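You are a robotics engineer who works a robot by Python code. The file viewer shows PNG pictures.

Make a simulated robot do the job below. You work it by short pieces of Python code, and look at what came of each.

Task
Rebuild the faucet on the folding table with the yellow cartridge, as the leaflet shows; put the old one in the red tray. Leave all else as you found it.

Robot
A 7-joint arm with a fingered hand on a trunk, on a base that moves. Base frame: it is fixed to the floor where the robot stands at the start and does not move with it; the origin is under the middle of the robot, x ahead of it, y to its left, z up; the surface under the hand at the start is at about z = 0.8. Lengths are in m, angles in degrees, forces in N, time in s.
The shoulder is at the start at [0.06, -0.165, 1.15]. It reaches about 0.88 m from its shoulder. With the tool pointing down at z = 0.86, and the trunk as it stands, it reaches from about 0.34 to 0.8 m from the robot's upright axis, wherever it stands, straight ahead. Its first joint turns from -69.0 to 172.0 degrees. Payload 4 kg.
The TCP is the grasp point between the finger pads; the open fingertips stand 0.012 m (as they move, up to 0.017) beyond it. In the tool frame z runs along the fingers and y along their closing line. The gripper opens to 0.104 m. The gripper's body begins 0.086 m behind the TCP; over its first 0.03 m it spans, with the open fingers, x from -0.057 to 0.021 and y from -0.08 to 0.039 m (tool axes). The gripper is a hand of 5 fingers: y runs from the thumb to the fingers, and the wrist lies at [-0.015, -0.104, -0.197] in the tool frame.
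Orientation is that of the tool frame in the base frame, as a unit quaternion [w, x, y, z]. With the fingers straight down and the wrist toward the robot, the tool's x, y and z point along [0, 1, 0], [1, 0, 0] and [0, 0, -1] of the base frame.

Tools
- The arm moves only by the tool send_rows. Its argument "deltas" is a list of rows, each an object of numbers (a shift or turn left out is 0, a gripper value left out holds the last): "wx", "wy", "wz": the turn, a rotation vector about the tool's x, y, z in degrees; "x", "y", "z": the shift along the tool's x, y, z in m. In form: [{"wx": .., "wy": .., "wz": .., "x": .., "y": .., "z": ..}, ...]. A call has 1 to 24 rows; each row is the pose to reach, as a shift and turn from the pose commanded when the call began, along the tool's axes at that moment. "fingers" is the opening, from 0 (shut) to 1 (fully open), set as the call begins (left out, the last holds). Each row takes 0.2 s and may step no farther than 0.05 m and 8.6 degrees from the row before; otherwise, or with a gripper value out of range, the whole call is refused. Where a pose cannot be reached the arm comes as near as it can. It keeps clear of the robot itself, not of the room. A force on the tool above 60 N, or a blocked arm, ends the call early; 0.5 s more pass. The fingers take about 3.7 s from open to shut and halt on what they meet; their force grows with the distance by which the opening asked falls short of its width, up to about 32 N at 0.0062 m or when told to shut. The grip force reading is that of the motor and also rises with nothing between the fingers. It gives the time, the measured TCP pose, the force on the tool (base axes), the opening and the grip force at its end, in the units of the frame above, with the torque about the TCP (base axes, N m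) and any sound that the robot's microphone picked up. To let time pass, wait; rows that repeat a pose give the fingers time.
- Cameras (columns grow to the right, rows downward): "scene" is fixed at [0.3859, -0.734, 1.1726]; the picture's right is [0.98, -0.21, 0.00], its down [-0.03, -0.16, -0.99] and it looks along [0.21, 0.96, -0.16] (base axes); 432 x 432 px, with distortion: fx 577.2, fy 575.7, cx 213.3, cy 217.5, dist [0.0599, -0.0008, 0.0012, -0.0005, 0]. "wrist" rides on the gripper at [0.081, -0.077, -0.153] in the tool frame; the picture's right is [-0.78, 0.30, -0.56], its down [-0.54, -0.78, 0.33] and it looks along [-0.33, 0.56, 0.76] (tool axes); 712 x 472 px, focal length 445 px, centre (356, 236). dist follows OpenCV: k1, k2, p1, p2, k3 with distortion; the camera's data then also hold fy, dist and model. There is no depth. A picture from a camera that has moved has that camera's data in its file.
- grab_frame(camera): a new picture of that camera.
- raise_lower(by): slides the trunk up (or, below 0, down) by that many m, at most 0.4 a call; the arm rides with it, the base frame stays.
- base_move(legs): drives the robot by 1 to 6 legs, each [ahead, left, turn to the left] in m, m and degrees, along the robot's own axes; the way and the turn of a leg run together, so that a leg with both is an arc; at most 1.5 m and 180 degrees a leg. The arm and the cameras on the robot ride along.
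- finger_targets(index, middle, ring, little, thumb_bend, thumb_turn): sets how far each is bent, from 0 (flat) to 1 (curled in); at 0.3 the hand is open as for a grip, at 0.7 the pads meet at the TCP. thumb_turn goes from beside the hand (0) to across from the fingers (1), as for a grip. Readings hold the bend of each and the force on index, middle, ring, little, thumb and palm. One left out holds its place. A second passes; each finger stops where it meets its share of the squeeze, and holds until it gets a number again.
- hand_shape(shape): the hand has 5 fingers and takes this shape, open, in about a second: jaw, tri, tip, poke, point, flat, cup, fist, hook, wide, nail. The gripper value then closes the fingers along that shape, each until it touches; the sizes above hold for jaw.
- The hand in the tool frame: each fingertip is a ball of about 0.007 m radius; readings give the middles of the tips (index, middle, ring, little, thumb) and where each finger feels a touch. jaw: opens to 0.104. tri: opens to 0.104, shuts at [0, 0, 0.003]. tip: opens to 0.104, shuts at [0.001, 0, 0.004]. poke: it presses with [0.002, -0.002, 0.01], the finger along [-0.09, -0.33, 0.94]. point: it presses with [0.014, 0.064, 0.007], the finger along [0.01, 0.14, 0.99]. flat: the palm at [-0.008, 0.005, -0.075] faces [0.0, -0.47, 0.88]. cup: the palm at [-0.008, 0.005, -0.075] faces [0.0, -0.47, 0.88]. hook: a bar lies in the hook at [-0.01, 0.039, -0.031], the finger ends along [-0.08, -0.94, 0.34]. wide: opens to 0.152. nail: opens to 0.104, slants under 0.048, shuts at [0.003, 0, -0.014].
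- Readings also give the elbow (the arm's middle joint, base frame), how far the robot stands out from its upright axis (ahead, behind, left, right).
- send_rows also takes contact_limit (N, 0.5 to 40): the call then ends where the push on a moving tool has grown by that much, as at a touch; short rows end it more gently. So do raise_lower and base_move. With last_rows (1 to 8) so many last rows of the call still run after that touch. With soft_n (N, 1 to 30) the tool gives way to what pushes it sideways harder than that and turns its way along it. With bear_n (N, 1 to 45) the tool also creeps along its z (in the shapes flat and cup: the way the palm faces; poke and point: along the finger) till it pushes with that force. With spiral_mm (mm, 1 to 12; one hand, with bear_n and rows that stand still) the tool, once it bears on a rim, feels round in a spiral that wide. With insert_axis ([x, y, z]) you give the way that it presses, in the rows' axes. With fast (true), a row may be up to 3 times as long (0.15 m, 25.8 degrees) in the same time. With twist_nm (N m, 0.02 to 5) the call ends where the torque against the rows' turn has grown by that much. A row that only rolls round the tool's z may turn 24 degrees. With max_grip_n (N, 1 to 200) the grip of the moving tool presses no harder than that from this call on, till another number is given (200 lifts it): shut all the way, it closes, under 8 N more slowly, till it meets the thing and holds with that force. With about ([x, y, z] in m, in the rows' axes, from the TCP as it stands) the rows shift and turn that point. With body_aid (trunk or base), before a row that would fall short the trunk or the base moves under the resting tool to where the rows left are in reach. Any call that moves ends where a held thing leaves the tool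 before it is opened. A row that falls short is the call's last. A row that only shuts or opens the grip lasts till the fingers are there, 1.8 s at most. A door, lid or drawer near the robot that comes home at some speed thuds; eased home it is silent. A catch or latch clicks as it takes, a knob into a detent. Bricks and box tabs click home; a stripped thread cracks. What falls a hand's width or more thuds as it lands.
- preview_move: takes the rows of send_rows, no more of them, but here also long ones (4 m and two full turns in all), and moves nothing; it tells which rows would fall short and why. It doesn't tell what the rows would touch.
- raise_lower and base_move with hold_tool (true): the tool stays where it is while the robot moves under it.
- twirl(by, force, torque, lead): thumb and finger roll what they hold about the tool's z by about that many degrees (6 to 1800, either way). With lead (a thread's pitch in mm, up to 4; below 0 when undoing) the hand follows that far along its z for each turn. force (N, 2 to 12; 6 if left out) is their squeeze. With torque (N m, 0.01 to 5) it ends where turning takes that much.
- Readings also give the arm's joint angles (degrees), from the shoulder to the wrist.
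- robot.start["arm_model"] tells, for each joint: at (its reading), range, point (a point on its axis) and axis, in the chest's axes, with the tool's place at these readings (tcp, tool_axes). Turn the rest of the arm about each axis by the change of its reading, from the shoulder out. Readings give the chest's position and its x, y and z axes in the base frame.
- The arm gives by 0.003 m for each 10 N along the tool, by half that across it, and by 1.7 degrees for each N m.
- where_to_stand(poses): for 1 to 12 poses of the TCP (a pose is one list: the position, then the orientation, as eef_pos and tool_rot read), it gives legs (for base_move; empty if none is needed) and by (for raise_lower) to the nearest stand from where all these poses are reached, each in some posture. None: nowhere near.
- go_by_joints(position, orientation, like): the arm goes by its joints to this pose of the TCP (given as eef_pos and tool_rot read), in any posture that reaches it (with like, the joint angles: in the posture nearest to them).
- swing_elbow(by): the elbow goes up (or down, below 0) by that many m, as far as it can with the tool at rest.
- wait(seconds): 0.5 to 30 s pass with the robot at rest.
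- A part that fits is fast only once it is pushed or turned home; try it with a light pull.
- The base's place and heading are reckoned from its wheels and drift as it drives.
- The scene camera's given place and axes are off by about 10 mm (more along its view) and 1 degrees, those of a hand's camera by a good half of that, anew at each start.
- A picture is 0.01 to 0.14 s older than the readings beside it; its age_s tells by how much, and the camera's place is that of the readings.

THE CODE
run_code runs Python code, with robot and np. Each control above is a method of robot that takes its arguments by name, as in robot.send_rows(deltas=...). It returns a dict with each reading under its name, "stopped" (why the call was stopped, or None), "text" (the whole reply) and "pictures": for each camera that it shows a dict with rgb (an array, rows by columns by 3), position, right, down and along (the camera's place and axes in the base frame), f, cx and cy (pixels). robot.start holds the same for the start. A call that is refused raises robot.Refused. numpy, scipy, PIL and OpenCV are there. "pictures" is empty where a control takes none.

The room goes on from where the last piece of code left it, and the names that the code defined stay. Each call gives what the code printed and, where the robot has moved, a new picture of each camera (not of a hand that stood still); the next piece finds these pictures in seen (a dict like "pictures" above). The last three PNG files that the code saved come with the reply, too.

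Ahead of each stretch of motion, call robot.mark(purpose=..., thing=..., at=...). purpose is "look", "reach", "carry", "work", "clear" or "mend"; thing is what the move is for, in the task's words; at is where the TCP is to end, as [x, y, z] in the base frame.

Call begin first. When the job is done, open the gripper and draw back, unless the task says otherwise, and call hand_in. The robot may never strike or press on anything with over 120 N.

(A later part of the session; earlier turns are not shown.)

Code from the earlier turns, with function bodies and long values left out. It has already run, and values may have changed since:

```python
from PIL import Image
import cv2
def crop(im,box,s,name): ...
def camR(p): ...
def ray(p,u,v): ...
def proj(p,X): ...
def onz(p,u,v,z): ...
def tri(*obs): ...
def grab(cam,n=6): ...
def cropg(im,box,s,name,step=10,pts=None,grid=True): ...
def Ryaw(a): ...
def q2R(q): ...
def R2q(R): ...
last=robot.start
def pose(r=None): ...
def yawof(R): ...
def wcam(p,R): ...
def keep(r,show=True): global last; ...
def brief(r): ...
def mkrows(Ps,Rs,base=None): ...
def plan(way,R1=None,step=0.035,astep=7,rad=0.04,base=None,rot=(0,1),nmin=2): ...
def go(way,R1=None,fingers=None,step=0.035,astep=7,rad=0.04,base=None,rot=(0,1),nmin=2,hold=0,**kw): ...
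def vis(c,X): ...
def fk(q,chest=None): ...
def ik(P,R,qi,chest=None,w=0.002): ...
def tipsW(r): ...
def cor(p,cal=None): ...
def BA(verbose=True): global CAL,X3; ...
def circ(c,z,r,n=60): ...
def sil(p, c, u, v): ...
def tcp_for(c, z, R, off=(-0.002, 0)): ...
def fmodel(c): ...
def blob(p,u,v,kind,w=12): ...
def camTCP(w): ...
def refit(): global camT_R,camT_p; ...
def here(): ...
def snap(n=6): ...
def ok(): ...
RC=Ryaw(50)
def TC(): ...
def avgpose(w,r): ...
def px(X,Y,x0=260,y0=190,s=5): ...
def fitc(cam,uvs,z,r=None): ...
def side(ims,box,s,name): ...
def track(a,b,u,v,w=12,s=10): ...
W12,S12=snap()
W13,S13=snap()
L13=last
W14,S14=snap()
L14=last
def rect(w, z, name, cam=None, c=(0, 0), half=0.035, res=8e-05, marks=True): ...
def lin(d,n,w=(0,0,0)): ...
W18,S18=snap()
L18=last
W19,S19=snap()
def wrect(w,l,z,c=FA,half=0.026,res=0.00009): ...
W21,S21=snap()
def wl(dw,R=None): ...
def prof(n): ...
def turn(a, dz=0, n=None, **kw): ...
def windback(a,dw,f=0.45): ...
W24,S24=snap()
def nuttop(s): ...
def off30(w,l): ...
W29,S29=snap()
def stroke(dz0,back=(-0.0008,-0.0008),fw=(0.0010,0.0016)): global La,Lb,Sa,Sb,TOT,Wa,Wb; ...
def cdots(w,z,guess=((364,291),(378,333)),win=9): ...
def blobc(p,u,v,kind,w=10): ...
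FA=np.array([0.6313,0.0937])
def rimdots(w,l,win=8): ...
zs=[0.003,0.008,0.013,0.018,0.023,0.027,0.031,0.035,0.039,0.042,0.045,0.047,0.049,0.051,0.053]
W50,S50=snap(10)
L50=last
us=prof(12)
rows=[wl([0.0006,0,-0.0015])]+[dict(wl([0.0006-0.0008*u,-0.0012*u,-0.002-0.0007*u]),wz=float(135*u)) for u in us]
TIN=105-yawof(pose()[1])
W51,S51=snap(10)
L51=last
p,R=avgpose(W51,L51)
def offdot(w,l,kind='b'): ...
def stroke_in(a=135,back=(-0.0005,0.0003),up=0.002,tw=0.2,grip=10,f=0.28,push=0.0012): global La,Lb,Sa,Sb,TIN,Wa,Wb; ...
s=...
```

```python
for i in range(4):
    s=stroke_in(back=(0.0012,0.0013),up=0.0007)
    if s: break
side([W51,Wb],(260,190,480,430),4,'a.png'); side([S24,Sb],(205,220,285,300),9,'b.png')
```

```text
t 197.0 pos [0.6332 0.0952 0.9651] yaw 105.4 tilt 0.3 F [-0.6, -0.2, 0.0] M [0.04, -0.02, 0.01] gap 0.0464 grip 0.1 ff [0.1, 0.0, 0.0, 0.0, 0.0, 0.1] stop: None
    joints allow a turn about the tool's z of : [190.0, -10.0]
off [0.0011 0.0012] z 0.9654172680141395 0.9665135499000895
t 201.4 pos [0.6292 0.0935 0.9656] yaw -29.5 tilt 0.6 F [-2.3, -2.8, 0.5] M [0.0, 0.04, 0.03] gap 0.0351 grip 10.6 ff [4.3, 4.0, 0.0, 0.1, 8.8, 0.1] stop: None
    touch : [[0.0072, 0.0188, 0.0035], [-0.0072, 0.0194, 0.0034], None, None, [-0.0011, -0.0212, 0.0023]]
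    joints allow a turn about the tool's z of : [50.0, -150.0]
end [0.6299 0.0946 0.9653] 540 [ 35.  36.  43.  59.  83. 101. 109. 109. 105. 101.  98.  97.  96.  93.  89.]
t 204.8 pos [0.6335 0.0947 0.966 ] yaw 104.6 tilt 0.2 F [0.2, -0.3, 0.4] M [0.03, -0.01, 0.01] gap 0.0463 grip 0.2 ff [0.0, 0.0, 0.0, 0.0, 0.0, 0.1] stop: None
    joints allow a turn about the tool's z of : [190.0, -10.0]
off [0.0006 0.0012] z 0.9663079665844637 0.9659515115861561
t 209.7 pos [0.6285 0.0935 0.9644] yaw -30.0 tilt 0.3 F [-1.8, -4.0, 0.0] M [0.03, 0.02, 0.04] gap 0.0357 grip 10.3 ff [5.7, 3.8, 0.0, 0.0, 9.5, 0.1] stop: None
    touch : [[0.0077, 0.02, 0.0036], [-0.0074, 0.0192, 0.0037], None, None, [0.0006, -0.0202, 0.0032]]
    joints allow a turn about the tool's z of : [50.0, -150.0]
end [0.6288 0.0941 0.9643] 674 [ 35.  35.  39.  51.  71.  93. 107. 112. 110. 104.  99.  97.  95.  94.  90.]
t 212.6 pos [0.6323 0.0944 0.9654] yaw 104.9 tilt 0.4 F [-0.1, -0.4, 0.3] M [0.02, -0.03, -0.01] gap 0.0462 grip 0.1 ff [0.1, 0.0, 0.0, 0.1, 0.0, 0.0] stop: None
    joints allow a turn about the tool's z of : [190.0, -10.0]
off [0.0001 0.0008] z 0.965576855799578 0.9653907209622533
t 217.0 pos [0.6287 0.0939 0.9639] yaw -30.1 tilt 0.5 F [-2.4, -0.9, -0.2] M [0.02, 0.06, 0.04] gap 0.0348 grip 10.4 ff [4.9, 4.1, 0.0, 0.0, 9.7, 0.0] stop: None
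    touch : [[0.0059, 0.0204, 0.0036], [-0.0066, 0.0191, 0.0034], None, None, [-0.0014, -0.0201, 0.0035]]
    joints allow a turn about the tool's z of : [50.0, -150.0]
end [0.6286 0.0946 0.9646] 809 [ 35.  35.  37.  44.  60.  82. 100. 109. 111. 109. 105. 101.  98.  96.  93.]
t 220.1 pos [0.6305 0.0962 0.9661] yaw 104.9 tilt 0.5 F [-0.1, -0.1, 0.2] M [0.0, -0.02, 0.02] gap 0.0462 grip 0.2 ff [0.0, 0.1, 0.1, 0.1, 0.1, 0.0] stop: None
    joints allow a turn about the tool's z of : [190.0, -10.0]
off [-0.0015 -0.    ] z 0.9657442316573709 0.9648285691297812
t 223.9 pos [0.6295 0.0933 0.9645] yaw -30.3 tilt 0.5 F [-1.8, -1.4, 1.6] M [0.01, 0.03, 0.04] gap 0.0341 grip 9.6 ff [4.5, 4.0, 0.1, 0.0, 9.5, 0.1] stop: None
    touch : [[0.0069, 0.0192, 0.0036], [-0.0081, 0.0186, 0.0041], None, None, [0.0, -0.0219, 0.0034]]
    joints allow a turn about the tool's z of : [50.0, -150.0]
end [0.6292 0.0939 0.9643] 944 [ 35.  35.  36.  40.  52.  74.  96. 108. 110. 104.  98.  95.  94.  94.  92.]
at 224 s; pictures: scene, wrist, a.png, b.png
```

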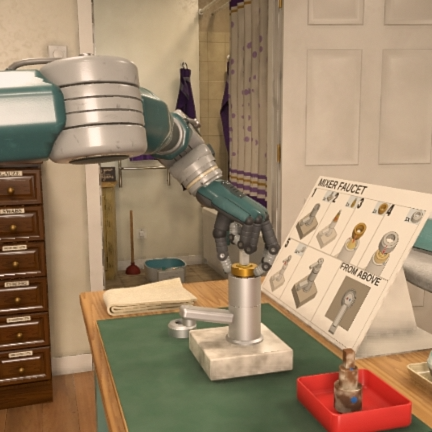

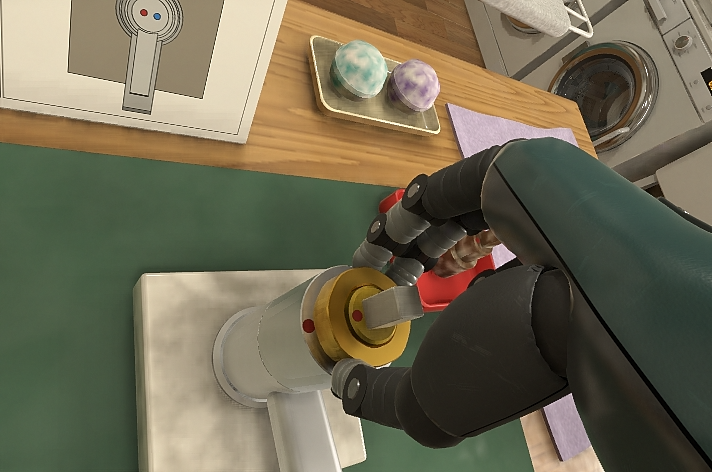

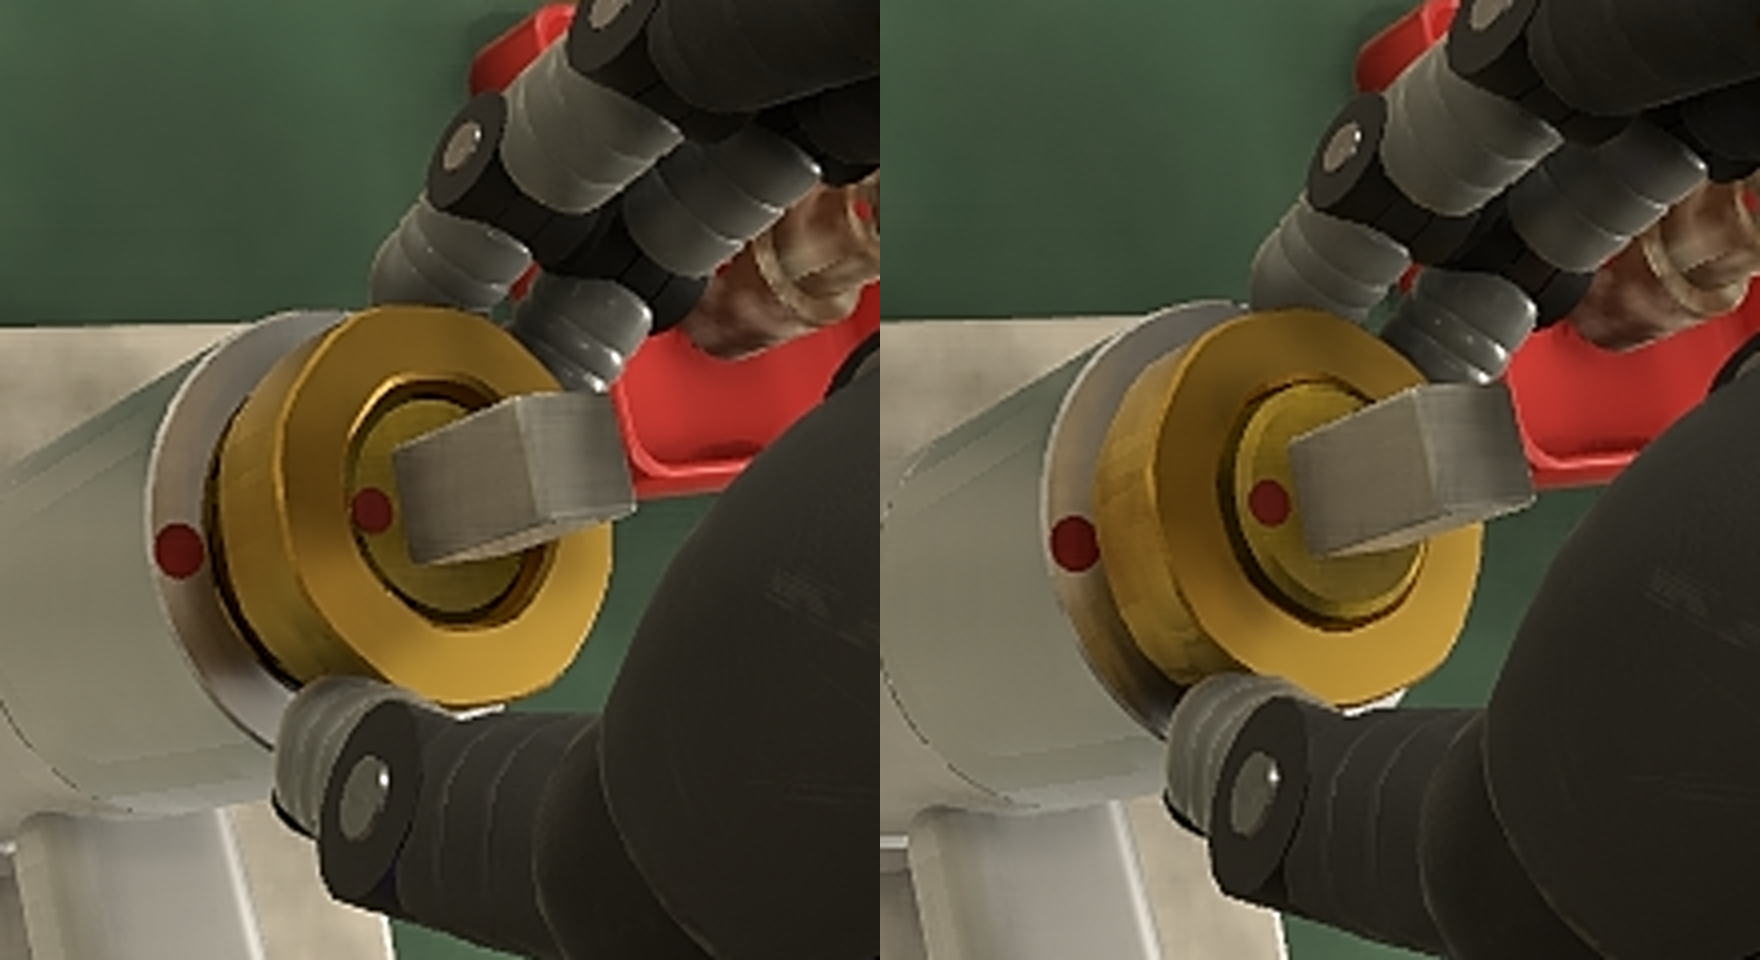

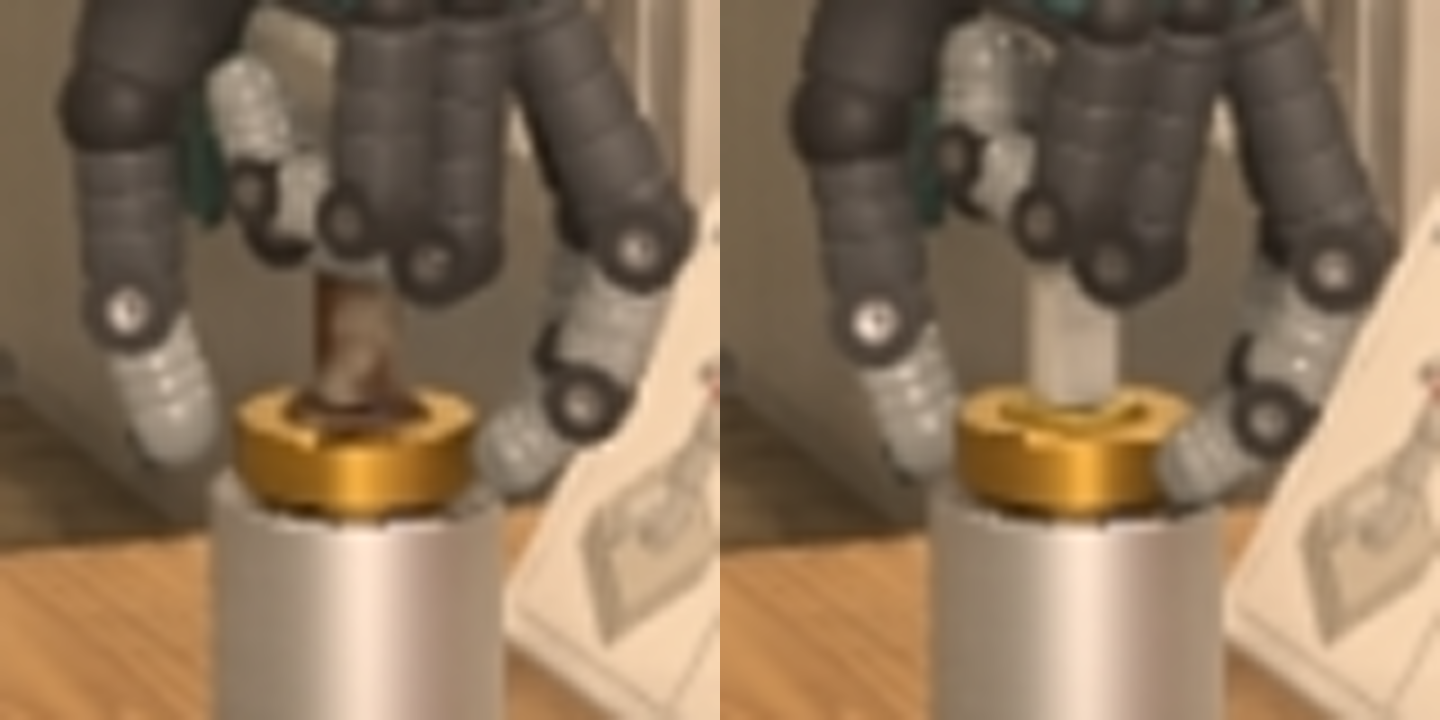

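```python
s=stroke_in(a=105,back=(0.0012,0.0013),up=0.0005,tw=0.25,grip=18,f=0.25,push=0.0005)
side([W21,Wb],(260,190,480,430),4,'a.png'); side([S19,Sb],(205,220,285,300),9,'b.png')
```

```text
t 227.2 pos [0.6348 0.0953 0.9631] yaw 104.9 tilt 0.3 F [0.4, 0.5, 0.3] M [0.01, -0.02, -0.02] gap 0.0477 grip 0.0 ff [0.1, 0.0, 0.0, 0.1, 0.0, 0.1] stop: None
    joints allow a turn about the tool's z of : [190.0, -10.0]
off [0.0012 0.0008] z 0.9636496119937845 0.9645
t 231.5 pos [0.6294 0.0915 0.9629] yaw 0.2 tilt 0.4 F [0.0, -4.5, 0.1] M [-0.03, 0.03, 0.05] gap 0.0333 grip 17.9 ff [8.8, 7.0, 0.1, 0.1, 16.3, 0.1] stop: None
    touch : [[0.0089, 0.0213, 0.0037], [-0.0058, 0.0195, 0.0025], None, None, [0.0008, -0.0206, 0.0033]]
    joints allow a turn about the tool's z of : [80.0, -120.0]
end [0.63   0.0923 0.9631] 1049 [ 34.  35.  35.  38.  48.  69.  92. 104. 104.  97.  88.  80.  74.  71.  70.]
at 232 s; pictures: scene, wrist, a.png, b.png
```

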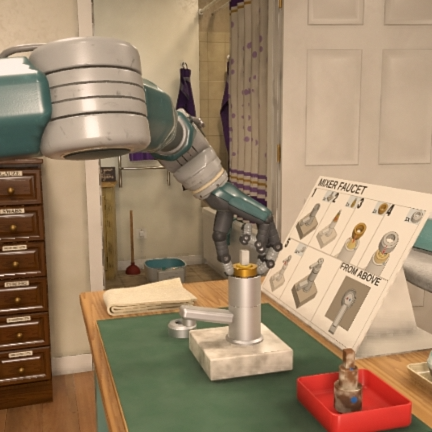

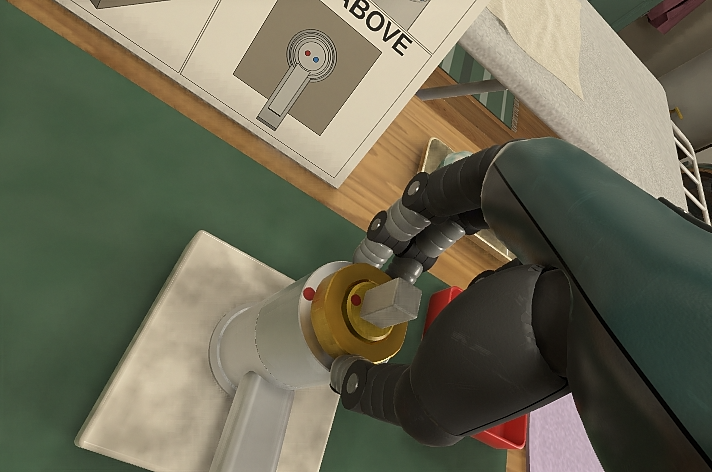

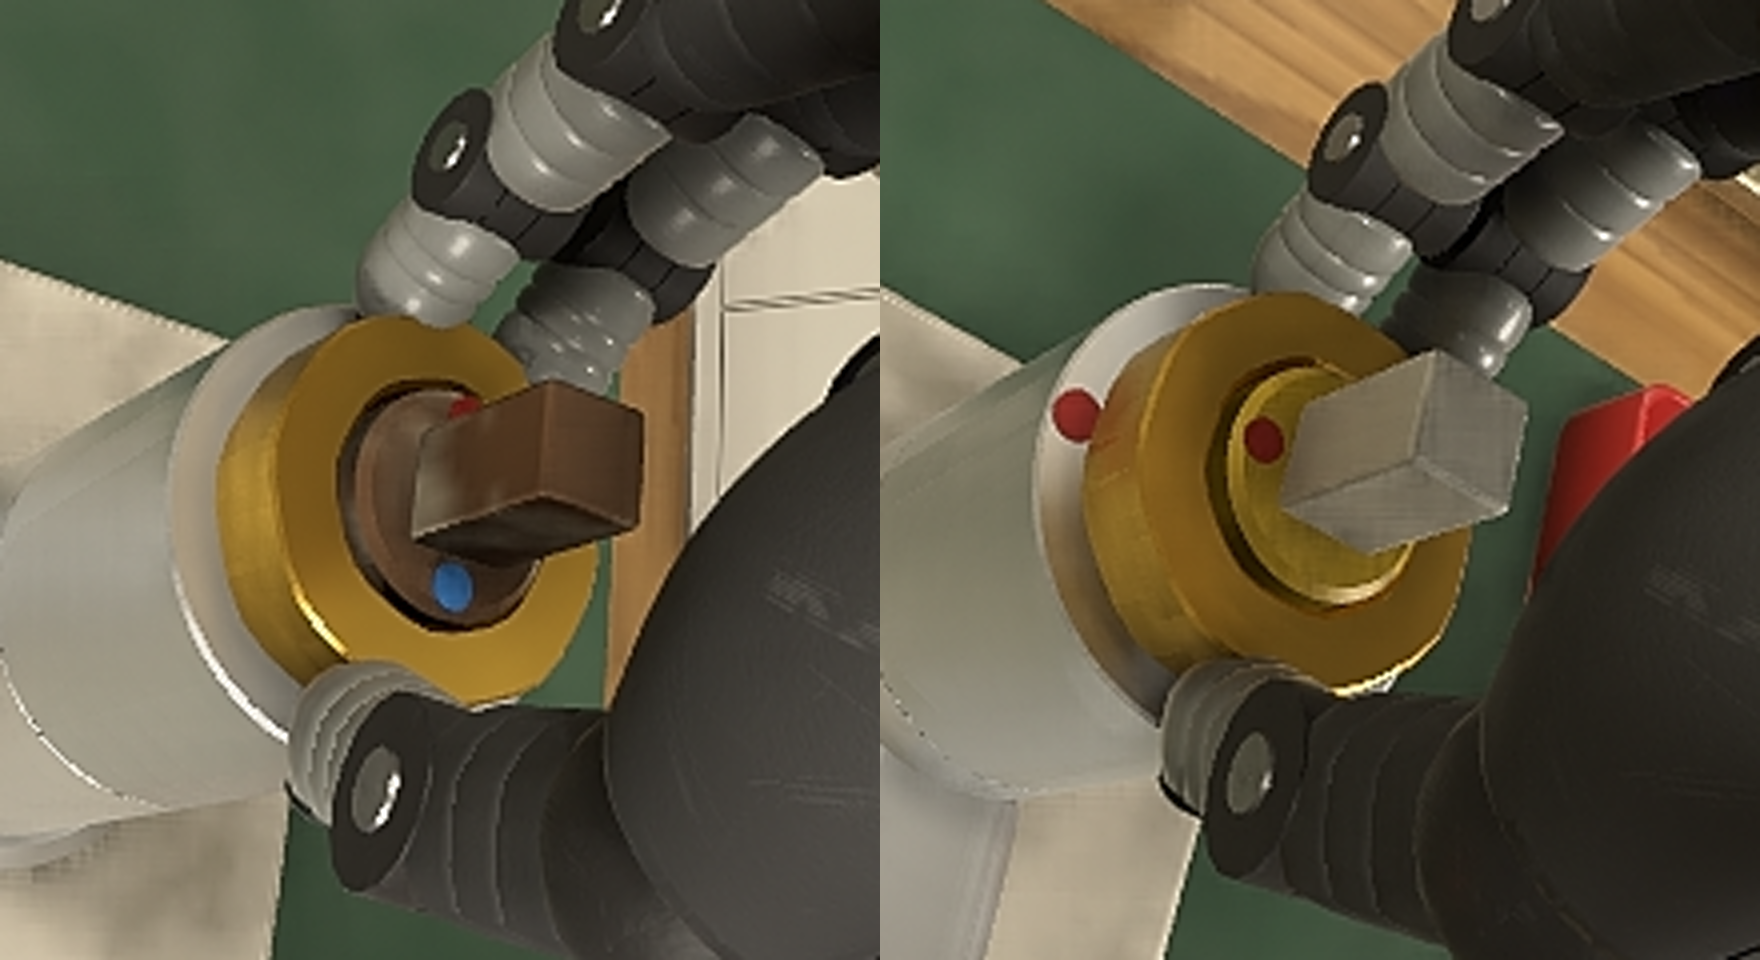

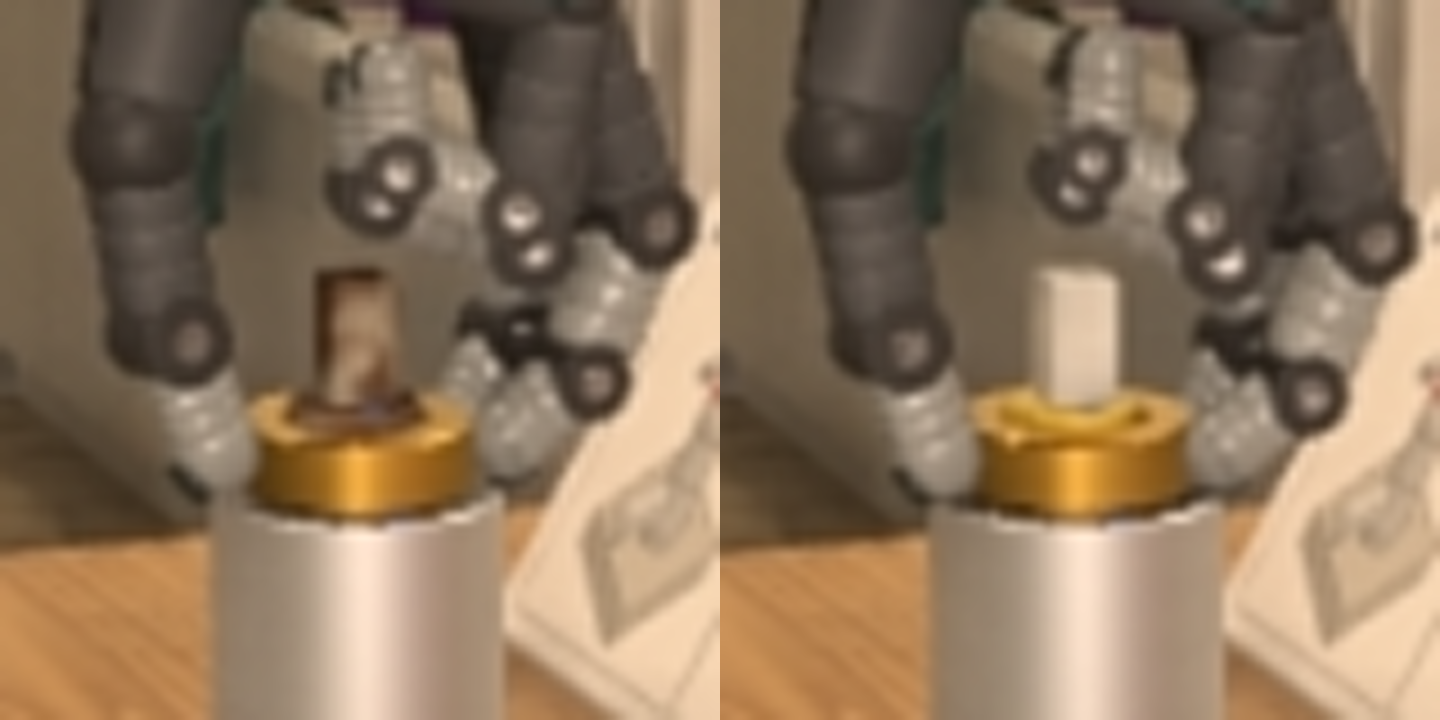

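```python
y0=yawof(pose()[1]); Wp,Lp=Wb,Lb
keep(robot.send_rows(deltas=[dict(wl([-0.0003*a/45,-0.0008,0.0003]),wz=float(a)) for a in np.arange(3,46,3)],twist_nm=0.28)); TIN+=y0-yawof(pose()[1])
W52,S52=snap(10); L52=last
print(TIN,nuttop(S52),last['joint angles'])
a=np.hstack([rect(w,avgpose(w,l)[0][2]-0.9638,None) for w,l in ((Wp,Lp),(W52,L52))]); Image.fromarray(a).save('a.png')
ims=[wrect(w,l,0.9638,c=(0.631,0.094)) for w,l in ((W18,L18),(Wp,Lp),(W52,L52))]
Image.fromarray(np.hstack(ims)).save('b.png')
```

```text
t 235.8 pos [0.6261 0.0933 0.9632] yaw -44.4 tilt 0.3 F [-3.3, -2.6, -0.9] M [-0.02, 0.07, 0.25] gap 0.0332 grip 18.3 ff [8.9, 6.6, 0.0, 0.0, 17.5, 0.0] stop: None
    touch : [[0.0068, 0.0196, 0.0044], [-0.0066, 0.0178, 0.0035], None, None, [-0.0001, -0.0205, 0.0036]]
    joints allow a turn about the tool's z of : [40.0, -160.0]
1093.389670994658 [ 35.  35.  35.  37.  44.  60.  80.  97. 105. 108. 106. 102.  98.  96.  93.] [93.6, -2.9, -97.7, 65.0, 61.9, -98.5, 110.8]
at 236 s; pictures: scene, wrist, a.png, b.png
```

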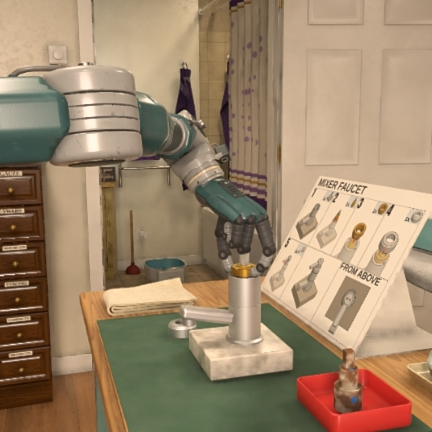

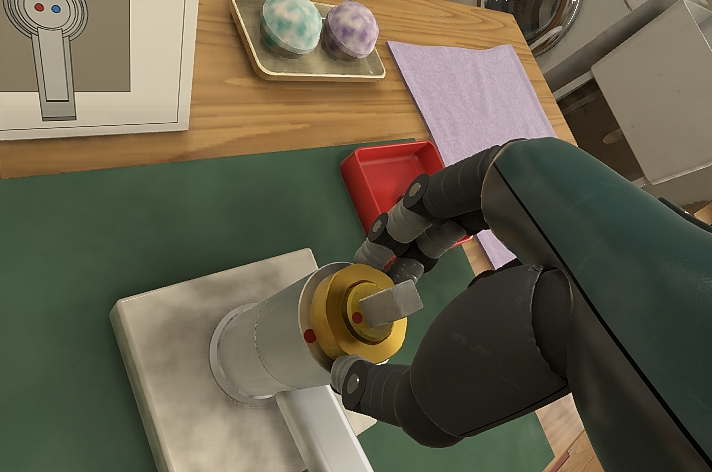

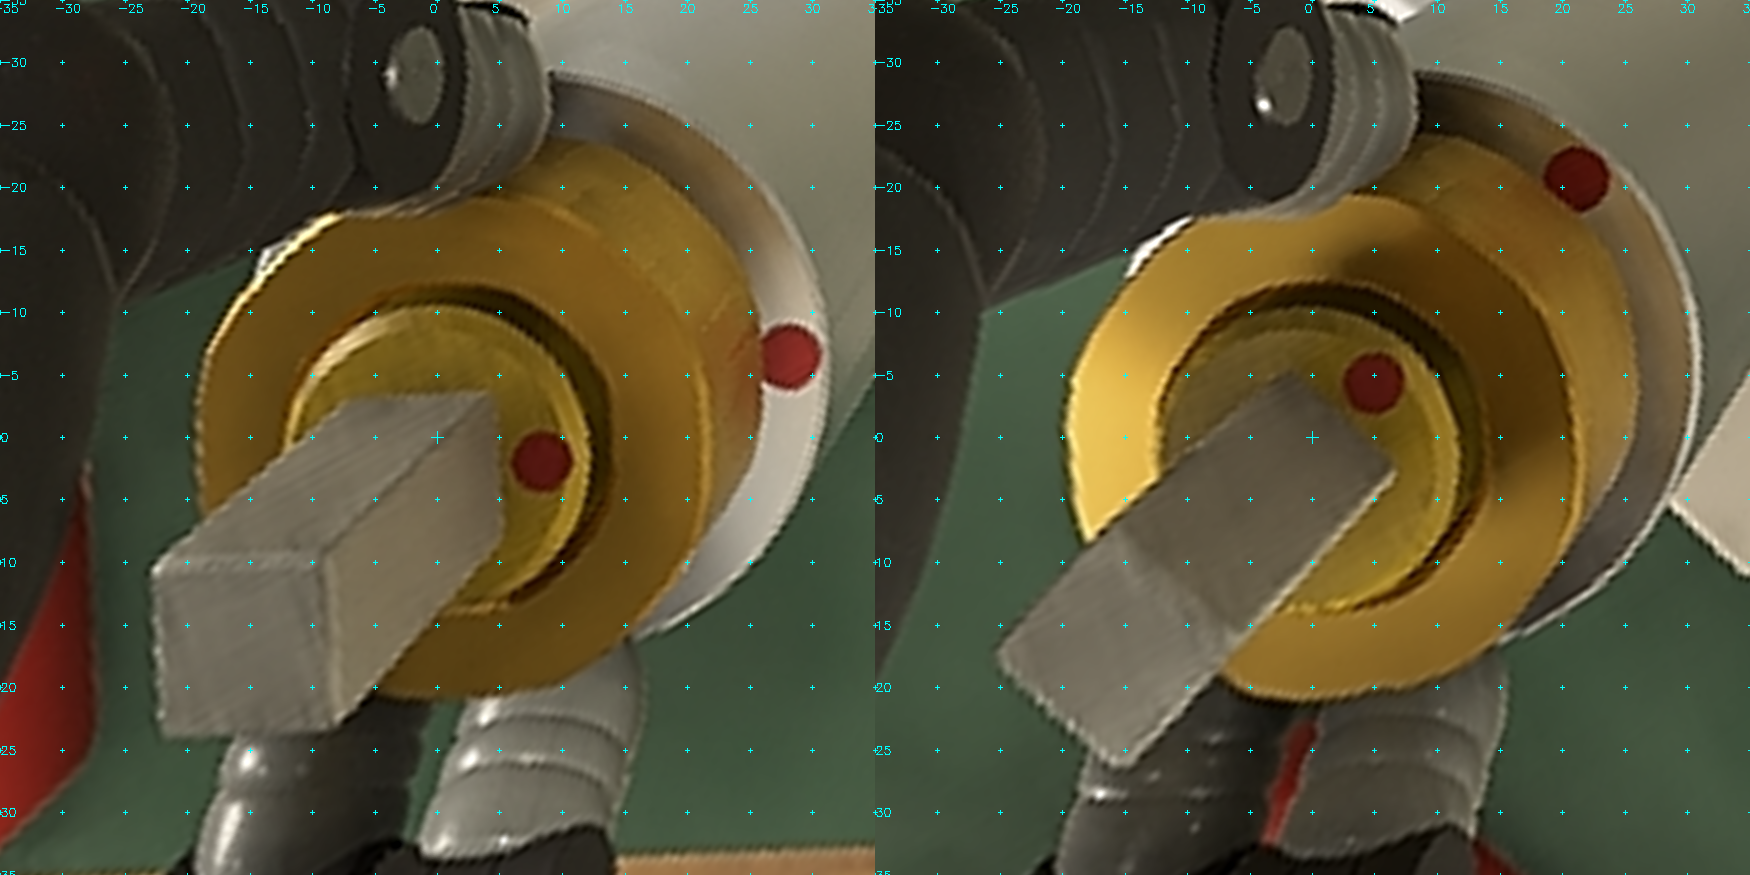

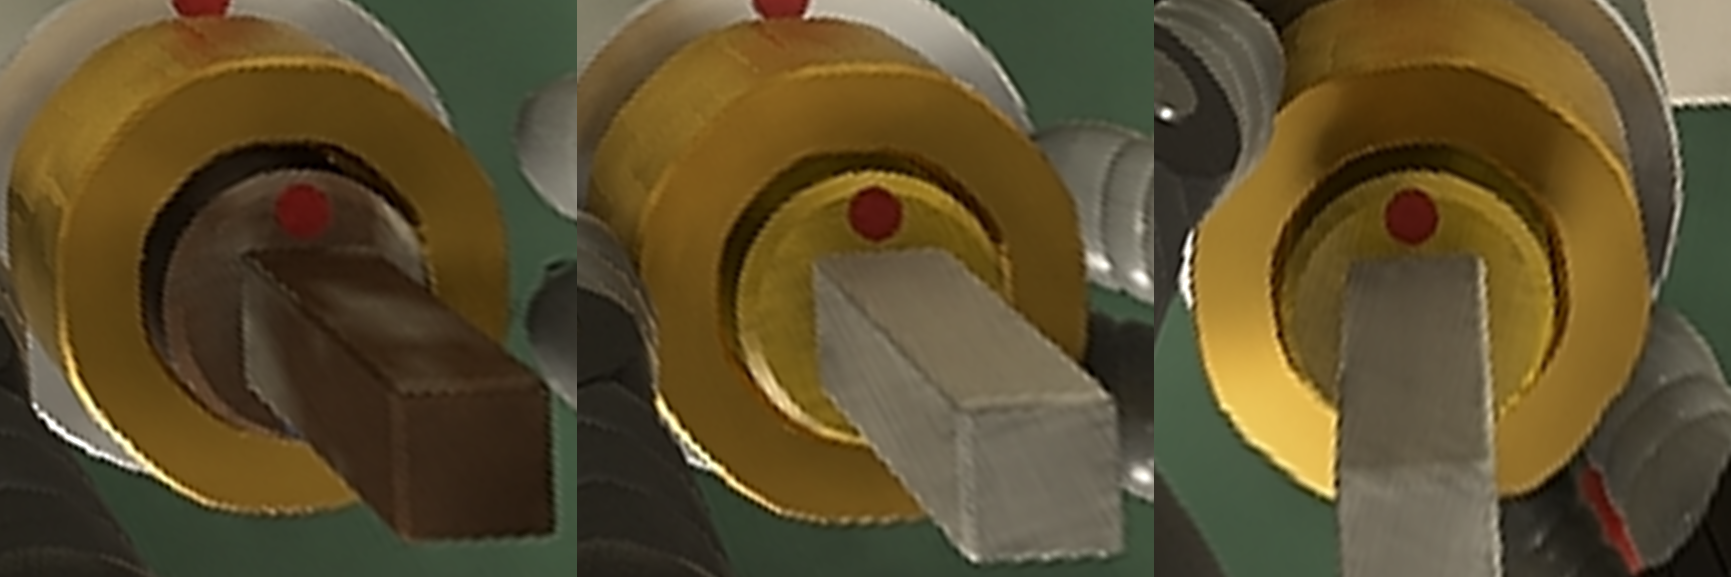

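```python
y0=yawof(pose()[1])
keep(robot.send_rows(deltas=[dict(wl([-0.0006,-0.0005,0]),wz=float(a)) for a in np.arange(0,21,2)],twist_nm=0.14,max_grip_n=24,fingers=0.22)); TIN+=y0-yawof(pose()[1])
W53,S53=snap(10); L53=last
print(TIN,nuttop(S53),last['joint angles'])
a=np.hstack([rect(w,avgpose(w,l)[0][2]-0.9638,None) for w,l in ((W52,L52),(W53,L53))]); Image.fromarray(a).save('a.png')
ims=[wrect(w,l,0.9638,c=(0.631,0.094)) for w,l in ((W18,L18),(W52,L52),(W53,L53))]
Image.fromarray(np.hstack(ims)).save('b.png')
```

```text
t 238.4 pos [0.6277 0.0939 0.964 ] yaw -58.5 tilt 0.5 F [-2.1, -1.4, 0.0] M [0.01, -0.02, 0.36] gap 0.0312 grip 24.0 ff [12.7, 8.5, 0.1, 0.0, 22.9, 0.1] stop: stopped in row 9: the torque grew by the amount asked; the commanded pose is now the measured one
    touch : [[0.007, 0.0198, 0.0043], [-0.0077, 0.0184, 0.0029], None, None, [-0.0013, -0.0196, 0.0026]]
    joints allow a turn about the tool's z of : [20.0, -180.0]
    stopped in row 9 : the torque grew by the amount asked; the commanded pose is now the measured one
1107.5685906580154 [ 35.  35.  35.  36.  41.  53.  71.  90. 102. 106. 105. 102. 100.  98.  96.] [92.2, -7.9, -96.0, 55.4, 63.1, -105.1, 118.1]
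at 238 s; pictures: scene, wrist, a.png, b.png
```

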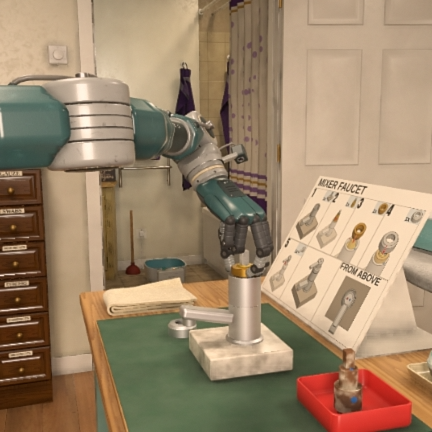

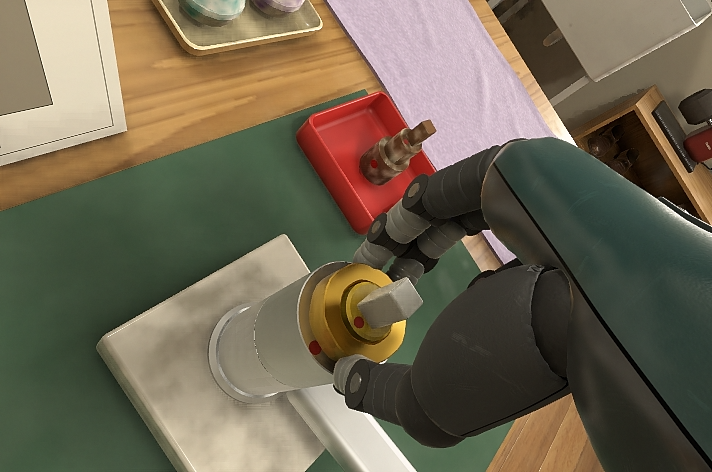

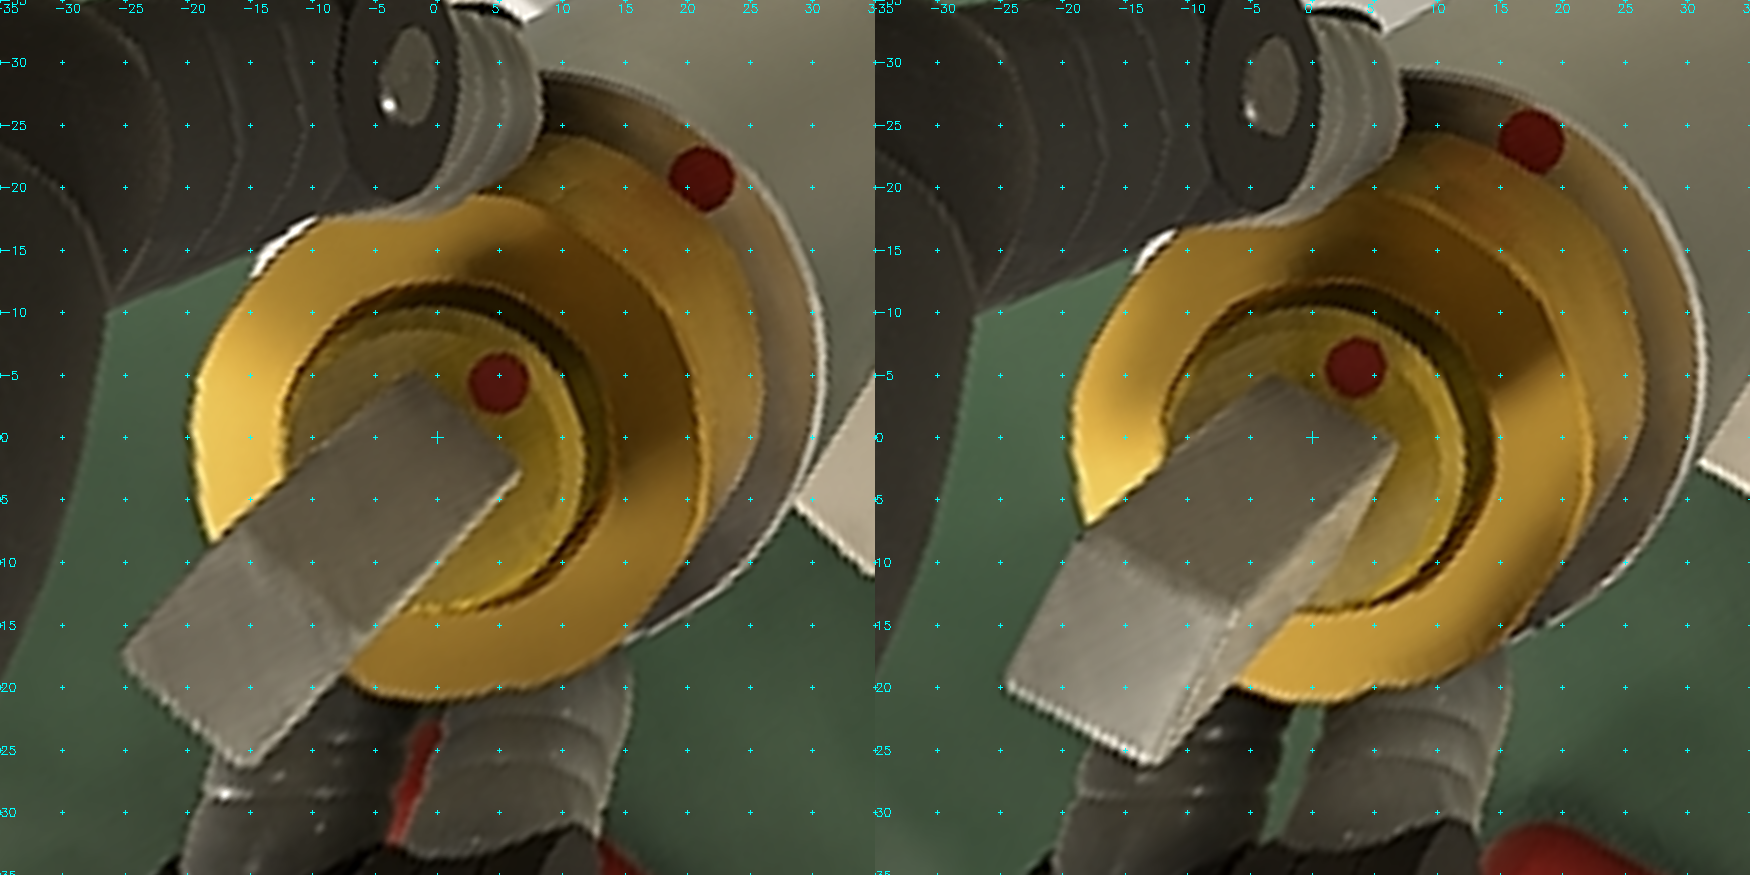

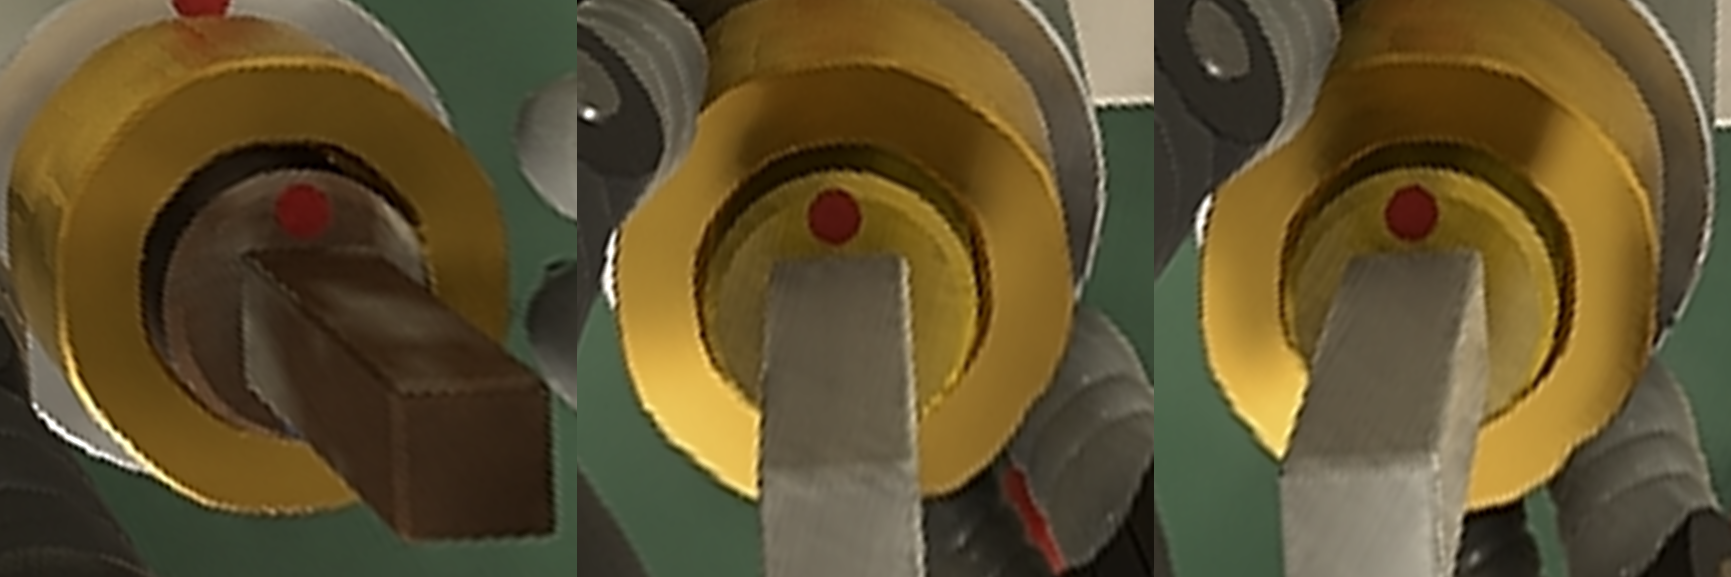

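```python
def polar(w,l,c0,z=0.9638):
    p,R=avgpose(w,l); cam=cor(wcam(p,R)); c=(p+R@np.r_[c0,0])[:2]
    th=np.radians(np.arange(0,360,0.25)); rr=np.arange(0.0165,0.0245,0.00004)
    T,Rr=np.meshgrid(th,rr); uv=proj(cam,np.c_[(c[0]+Rr*np.cos(T)).ravel(),(c[1]+Rr*np.sin(T)).ravel(),np.full(T.size,z)]).astype(np.float32).reshape(*T.shape,2)
    im=np.ascontiguousarray(cv2.remap(np.clip(w['rgb']*1.2,0,255).astype(np.uint8),uv[...,0],uv[...,1],cv2.INTER_CUBIC)[::-1])
    for a in range(25,360,45): cv2.line(im,(a*4,0),(a*4,30),(0,255,255),1); cv2.line(im,(a*4,170),(a*4,200),(0,255,255),1); cv2.putText(im,str(a),(a*4+3,12),0,0.4,(0,255,255),1)
    return im
Image.fromarray(np.vstack([polar(W14,L14,(-0.0027,0.0046)),polar(W18,L18,(-0.0003,-0.0016)),polar(Wp,Lp,(0.0013,0.0006)),polar(W52,L52,(0.001,0.0006)),polar(W53,L53,(0.0015,0.0006))])).save('a.png')
```

```text
at 238 s; pictures: a.png
```

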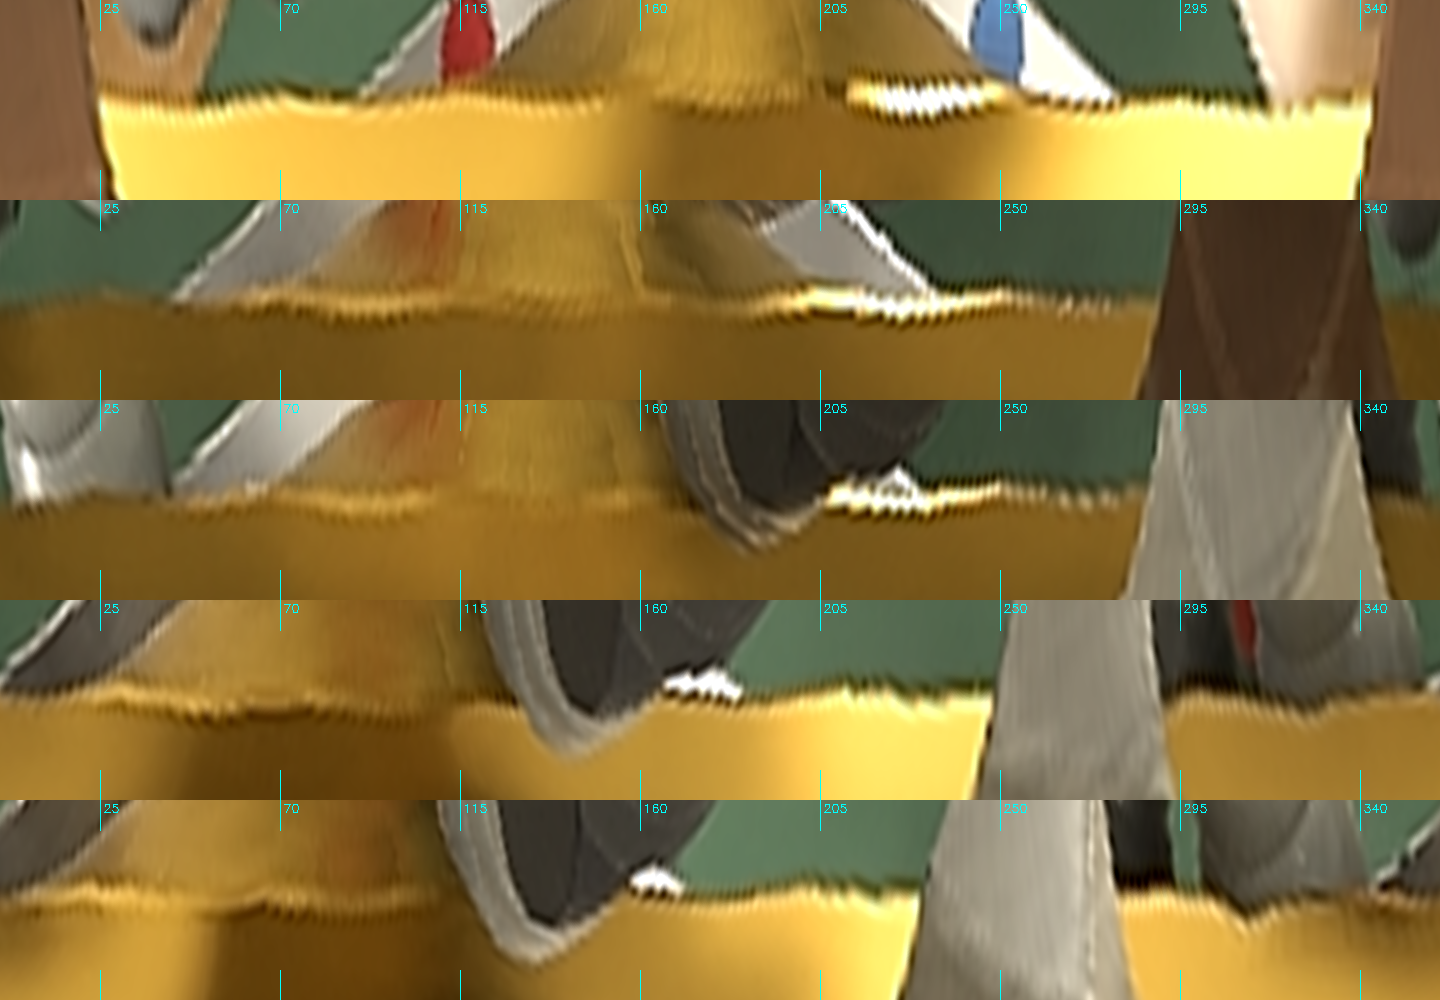

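```python
robot.mark(purpose='clear',thing='brass nut',at=[FA[0],FA[1],1.02])
keep(robot.send_rows(deltas=[dict(z=-0.001,wz=-2)],fingers=0.50,max_grip_n=10))
W54,S54=snap(); L54=last
print(nuttop(S54))
b=avgpose(W54,L54); p=b[0]
pc,Rc=avgpose(W13,L13)
Pg=np.array([pc[0],pc[1],0.842])
way=[[p[0],p[1],1.04],[Pg[0],Pg[1],1.01],Pg]
kw=dict(rad=[0.03,0.08],base=b,step=0.035,rot=(0.0,0.8),astep=8.4)
Ps,Rs=plan(way,RC,**kw); pv=robot.preview_move(deltas=mkrows(Ps,Rs,b))['text']; print(len(Ps)); assert pv.startswith('every'),pv
robot.mark(purpose='reach',thing='dome cap',at=[pc[0],pc[1],0.825])
go(way,RC,fingers=0.62,**kw); ok()
W55,S55=snap(10); L55=last
p,R=avgpose(W55,L55); print(p,pc,last['joint angles'])
_=rect(W55,p[2]-0.8335,'a.png')
side([S12,S55],(215,240,275,290),12,'b.png'); print(nuttop(S12),nuttop(S55))
```

```text
t 239.1 pos [0.6289 0.0946 0.9636] yaw -57.1 tilt 0.2 F [-1.4, 1.0, -0.5] M [0.02, 0.01, 0.01] gap 0.0363 grip 0.1 ff [0.2, 0.2, 0.0, 0.0, 1.3, 0.0] stop: None
    touch : [None, None, None, None, [-0.0019, -0.0208, 0.0028]]
    joints allow a turn about the tool's z of : [30.0, -170.0]
[ 35.  35.  35.  37.  45.  62.  86. 104. 112. 112. 108. 103.  99.  97.  95.]
21
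t 244.8 pos [0.5552 0.2336 0.8415] yaw 49.9 tilt 0.2 F [-0.2, 0.4, -0.5] M [0.01, -0.03, 0.03] gap 0.0644 grip 0.1 ff [0.0, 0.0, 0.0, 0.0, 0.0, 0.1] stop: None
    joints allow a turn about the tool's z of : [80.0, -70.0]
[0.5548 0.2338 0.8414] [0.5558 0.2354 0.8238] [79.0, 1.0, -98.3, 73.9, 61.3, -46.5, 34.2]
[ 35.  35.  35.  37.  45.  63.  86. 105. 115. 121. 121. 113. 103.  98.  95.] [ 35.  35.  36.  38.  49.  74. 104. 125. 132. 132. 128. 117. 107. 101.  98.]
at 245 s; pictures: scene, wrist, a.png, b.png
```

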